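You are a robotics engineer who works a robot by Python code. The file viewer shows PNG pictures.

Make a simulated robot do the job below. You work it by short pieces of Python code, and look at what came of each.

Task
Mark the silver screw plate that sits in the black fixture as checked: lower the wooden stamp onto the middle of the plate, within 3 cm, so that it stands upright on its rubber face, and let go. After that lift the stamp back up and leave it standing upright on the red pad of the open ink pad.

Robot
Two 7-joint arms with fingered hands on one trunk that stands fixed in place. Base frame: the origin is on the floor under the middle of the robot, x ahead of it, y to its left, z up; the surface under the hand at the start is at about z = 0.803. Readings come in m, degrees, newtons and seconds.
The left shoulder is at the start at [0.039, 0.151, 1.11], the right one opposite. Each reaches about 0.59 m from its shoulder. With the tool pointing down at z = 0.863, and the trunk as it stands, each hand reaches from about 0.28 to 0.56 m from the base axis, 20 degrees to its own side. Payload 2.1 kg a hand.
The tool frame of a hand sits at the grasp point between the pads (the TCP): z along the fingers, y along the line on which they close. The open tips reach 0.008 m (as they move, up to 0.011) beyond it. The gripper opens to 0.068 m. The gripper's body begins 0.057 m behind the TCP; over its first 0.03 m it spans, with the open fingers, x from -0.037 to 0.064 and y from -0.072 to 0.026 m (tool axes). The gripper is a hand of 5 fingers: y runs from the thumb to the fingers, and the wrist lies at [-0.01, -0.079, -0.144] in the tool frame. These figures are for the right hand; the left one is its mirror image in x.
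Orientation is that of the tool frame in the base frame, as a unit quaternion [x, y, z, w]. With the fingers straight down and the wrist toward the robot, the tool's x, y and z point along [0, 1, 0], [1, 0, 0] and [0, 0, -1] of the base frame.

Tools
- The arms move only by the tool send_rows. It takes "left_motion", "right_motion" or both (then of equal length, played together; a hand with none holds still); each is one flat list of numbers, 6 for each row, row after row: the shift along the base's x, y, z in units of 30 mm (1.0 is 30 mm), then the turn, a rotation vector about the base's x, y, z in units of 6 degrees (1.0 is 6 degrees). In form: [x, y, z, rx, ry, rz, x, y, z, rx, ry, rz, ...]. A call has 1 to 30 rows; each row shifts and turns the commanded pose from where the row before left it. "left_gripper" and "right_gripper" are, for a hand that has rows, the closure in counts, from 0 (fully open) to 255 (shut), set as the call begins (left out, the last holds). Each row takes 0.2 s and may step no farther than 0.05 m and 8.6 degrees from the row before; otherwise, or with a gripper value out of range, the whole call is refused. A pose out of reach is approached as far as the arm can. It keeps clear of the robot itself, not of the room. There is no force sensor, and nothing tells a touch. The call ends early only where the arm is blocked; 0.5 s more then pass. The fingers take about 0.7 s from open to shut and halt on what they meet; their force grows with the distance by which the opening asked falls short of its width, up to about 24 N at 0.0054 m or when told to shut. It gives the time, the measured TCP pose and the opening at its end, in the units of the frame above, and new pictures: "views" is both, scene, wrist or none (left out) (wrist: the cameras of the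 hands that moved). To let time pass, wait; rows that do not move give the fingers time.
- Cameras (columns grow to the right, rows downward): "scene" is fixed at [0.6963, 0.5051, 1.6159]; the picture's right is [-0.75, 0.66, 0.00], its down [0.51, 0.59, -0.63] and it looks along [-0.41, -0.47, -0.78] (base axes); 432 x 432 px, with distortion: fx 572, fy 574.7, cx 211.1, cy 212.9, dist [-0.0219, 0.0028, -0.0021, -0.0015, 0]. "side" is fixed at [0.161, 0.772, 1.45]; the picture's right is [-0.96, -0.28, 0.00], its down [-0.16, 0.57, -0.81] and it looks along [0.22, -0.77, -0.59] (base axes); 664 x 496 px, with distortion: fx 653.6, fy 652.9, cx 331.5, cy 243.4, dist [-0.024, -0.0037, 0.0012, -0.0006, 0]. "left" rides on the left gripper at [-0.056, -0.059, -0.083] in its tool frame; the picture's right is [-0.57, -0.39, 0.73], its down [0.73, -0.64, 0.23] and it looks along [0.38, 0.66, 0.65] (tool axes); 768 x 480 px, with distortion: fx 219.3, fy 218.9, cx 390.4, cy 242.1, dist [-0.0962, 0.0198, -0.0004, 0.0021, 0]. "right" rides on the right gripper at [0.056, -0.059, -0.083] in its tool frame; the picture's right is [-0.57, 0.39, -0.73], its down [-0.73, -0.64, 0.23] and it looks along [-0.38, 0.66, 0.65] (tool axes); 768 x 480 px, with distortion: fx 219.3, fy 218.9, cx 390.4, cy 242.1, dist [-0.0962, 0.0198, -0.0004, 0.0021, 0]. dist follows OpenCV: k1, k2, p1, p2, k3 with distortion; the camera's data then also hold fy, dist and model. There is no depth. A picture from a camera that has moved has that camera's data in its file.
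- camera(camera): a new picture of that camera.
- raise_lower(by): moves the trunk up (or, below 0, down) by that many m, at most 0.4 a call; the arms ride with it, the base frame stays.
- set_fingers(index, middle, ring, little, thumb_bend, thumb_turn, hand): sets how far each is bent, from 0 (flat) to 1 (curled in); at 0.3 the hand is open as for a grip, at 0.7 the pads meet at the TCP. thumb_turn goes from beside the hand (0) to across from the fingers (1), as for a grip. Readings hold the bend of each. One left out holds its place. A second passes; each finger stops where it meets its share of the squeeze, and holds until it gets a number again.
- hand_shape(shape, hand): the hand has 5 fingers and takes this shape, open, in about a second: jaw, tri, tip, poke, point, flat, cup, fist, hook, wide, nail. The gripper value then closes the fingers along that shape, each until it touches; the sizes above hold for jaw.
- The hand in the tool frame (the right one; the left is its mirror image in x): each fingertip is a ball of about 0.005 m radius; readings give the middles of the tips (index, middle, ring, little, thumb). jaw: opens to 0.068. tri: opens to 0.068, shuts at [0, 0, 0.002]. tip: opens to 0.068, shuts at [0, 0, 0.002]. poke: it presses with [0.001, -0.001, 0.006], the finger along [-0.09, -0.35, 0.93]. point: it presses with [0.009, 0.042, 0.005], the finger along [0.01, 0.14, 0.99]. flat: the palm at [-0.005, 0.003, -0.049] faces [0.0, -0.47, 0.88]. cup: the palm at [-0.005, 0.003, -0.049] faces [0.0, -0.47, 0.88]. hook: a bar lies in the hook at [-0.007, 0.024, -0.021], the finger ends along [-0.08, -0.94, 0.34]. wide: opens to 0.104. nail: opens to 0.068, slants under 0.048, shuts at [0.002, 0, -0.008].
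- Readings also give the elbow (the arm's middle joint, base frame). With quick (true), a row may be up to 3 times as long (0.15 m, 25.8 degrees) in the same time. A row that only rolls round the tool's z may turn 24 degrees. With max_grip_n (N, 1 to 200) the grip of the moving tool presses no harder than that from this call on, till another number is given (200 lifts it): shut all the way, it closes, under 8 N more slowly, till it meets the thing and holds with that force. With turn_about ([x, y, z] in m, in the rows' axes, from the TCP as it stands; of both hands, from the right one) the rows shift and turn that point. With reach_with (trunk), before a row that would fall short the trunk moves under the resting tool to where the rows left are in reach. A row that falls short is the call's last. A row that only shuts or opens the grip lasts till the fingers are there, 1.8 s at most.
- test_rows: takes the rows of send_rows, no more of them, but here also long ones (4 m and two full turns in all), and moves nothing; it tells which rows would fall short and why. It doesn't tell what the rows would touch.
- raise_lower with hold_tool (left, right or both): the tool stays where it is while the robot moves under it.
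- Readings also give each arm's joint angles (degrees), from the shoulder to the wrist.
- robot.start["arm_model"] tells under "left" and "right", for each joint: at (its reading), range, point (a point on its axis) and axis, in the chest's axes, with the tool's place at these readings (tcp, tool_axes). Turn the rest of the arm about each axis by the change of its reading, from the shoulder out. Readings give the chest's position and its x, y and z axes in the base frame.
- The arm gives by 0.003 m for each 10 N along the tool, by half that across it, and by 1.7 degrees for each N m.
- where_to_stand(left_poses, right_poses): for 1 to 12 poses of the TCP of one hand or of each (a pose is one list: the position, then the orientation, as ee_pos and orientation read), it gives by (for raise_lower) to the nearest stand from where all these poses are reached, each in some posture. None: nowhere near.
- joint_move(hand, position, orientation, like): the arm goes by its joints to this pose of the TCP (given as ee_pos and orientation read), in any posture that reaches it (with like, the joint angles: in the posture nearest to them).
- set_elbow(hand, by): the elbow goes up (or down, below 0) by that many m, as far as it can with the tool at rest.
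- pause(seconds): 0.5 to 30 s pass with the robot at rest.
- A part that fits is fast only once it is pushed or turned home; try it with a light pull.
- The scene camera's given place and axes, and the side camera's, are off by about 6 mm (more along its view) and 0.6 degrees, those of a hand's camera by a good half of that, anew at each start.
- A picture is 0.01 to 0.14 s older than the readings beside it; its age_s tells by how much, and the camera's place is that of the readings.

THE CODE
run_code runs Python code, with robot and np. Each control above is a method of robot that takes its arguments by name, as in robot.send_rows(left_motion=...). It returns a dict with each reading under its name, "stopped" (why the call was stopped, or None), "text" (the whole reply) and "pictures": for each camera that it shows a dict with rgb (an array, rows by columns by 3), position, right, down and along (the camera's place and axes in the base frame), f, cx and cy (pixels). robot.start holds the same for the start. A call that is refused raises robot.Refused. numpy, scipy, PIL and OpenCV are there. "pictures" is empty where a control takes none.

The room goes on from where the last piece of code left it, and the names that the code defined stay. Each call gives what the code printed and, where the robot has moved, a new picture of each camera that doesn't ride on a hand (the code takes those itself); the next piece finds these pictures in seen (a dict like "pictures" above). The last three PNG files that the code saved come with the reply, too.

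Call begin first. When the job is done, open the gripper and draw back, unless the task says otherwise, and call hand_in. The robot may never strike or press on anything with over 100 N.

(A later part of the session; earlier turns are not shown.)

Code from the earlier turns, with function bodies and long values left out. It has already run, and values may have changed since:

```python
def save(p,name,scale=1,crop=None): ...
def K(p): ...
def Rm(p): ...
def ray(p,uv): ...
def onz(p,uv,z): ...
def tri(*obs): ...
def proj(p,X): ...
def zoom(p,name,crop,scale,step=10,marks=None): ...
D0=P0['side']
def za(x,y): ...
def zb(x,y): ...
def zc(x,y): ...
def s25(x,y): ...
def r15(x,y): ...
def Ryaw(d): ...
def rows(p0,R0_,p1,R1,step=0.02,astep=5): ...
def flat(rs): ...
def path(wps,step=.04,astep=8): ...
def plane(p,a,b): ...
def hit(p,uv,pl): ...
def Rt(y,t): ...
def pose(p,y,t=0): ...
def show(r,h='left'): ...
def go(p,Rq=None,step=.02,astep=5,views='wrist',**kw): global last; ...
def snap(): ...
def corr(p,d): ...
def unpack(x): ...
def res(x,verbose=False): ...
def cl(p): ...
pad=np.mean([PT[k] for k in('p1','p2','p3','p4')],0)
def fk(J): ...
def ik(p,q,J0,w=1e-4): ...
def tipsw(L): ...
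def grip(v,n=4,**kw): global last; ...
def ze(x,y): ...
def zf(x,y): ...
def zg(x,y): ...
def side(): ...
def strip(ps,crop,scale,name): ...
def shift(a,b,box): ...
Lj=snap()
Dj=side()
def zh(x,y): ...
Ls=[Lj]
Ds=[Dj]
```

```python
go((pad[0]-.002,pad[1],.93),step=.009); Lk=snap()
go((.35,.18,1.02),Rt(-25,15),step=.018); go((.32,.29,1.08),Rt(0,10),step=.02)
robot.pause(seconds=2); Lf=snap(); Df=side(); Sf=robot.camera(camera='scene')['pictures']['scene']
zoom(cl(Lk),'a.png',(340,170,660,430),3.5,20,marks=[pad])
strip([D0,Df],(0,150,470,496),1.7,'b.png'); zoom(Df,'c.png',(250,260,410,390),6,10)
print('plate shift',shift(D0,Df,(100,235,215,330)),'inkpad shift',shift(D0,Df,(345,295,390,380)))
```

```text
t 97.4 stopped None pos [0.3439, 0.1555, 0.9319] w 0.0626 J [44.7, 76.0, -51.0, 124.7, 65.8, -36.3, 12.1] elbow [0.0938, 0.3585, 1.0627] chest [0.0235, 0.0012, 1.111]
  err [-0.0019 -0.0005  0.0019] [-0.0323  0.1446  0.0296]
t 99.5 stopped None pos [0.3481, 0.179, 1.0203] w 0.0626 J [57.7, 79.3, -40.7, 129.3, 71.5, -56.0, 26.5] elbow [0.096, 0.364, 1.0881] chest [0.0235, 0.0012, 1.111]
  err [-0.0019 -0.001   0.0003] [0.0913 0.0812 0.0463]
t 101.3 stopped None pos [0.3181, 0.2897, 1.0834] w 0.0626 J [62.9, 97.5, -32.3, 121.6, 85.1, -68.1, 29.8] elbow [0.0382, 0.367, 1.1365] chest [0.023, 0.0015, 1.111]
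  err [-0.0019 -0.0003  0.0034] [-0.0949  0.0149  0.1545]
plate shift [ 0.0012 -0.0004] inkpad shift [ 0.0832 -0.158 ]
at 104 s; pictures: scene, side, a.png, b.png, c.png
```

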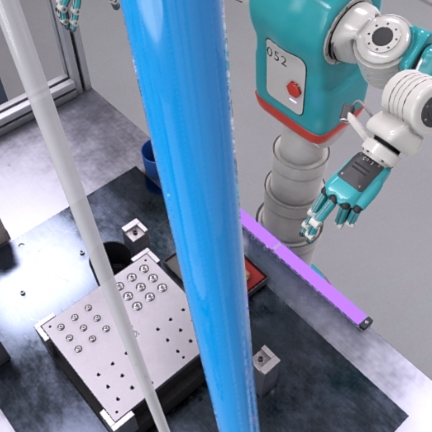

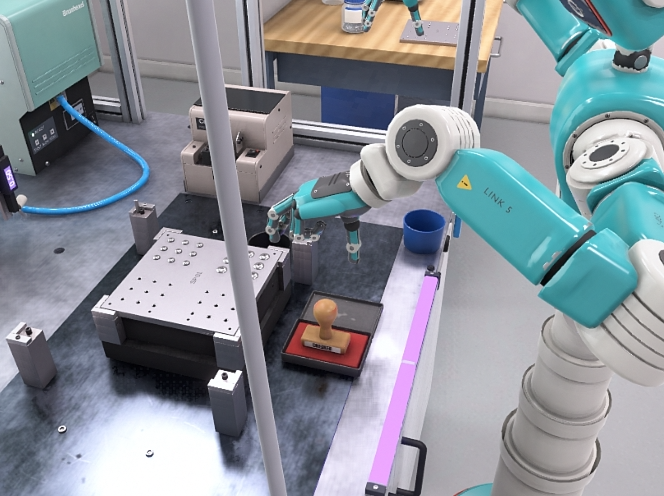

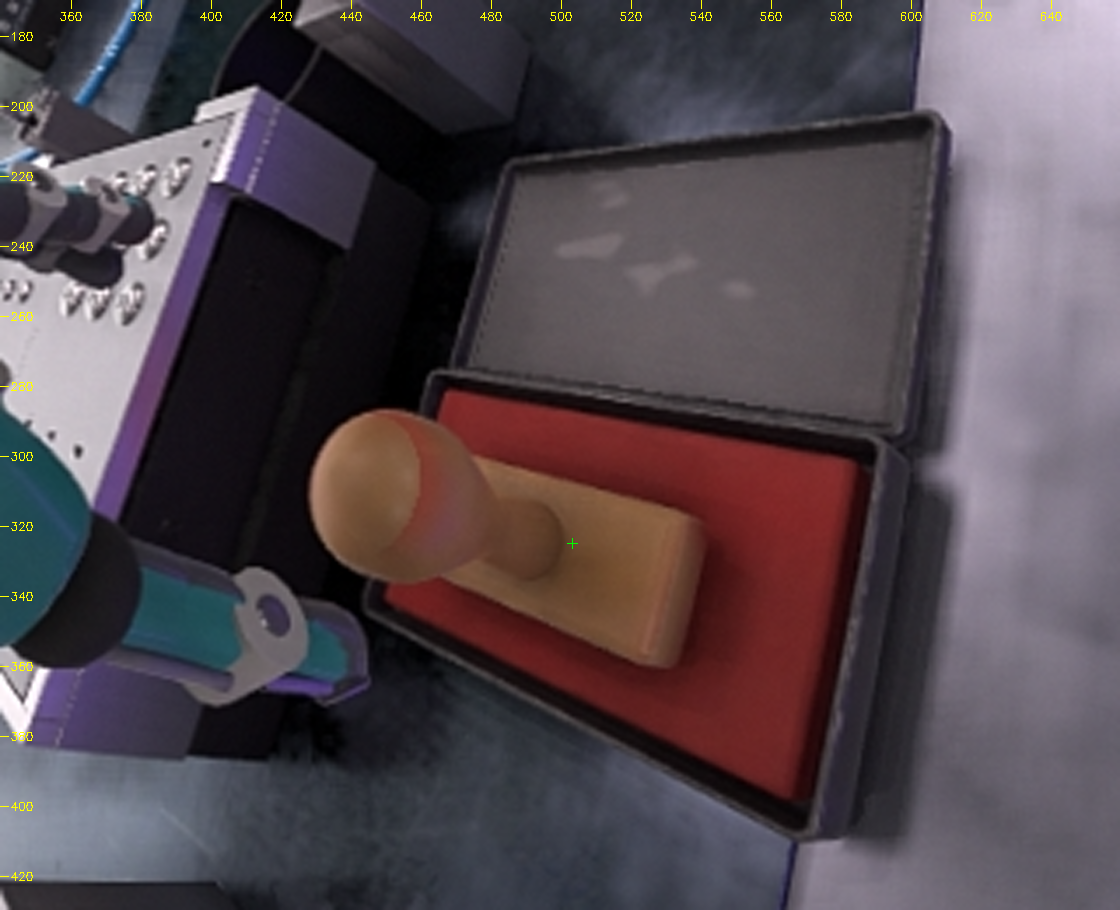

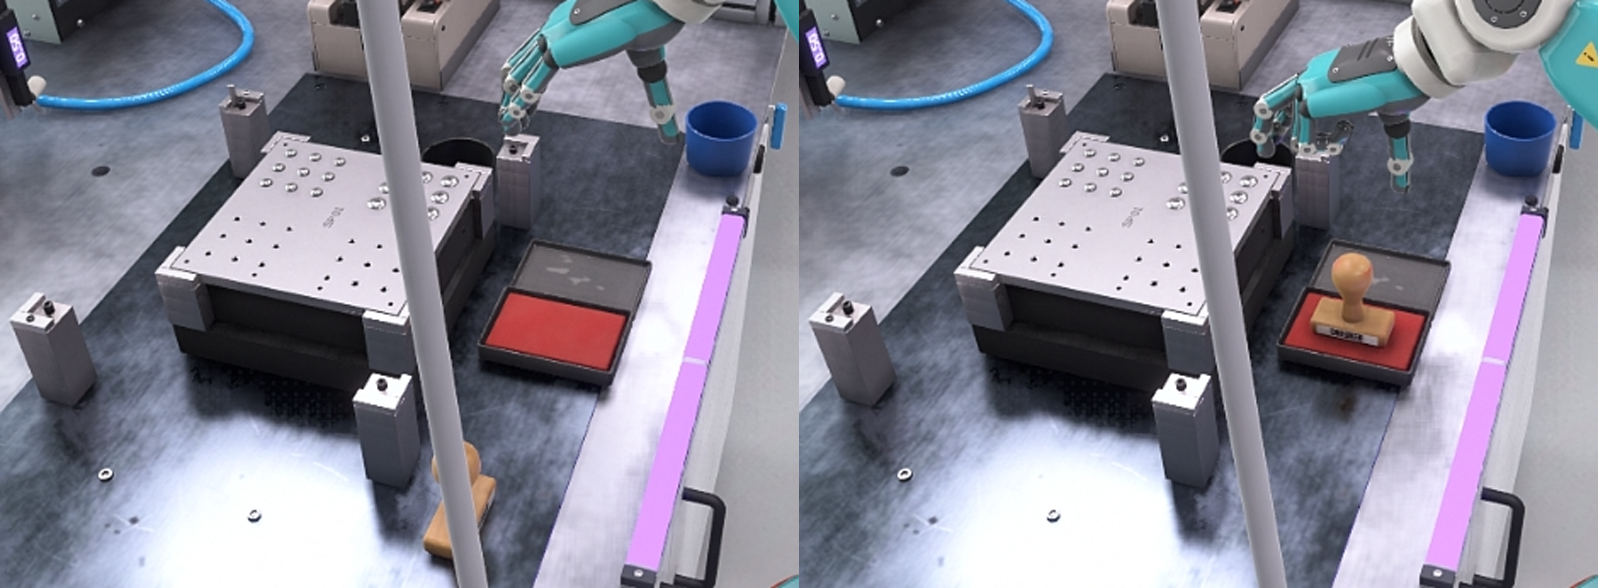

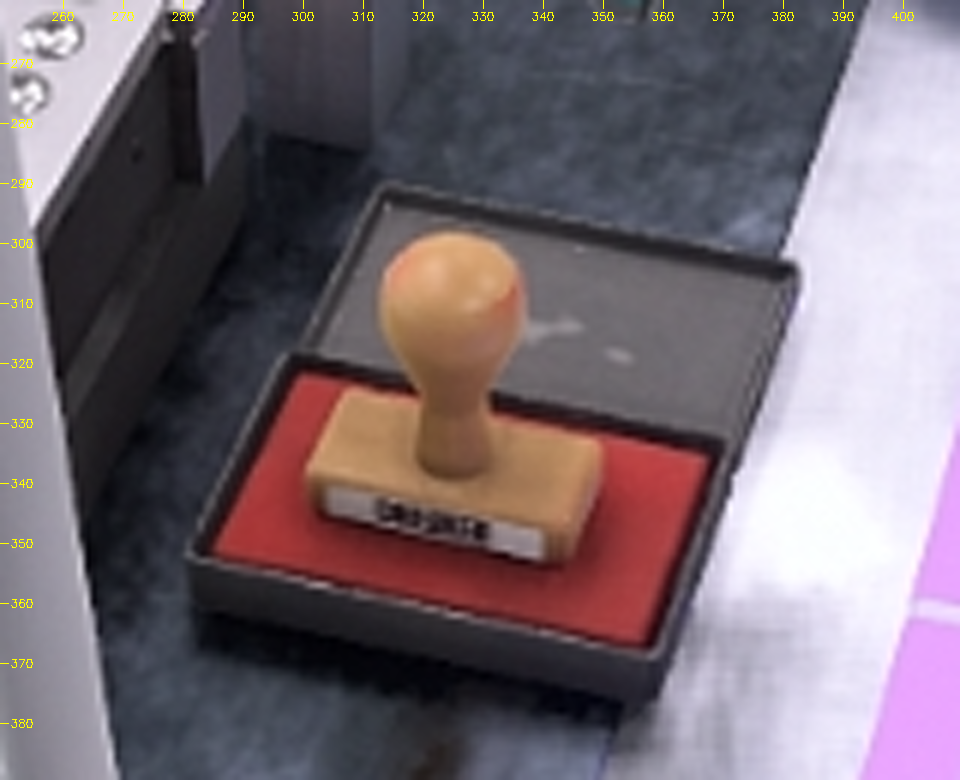

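Request:
hand_in()

```text
Handed in.
```

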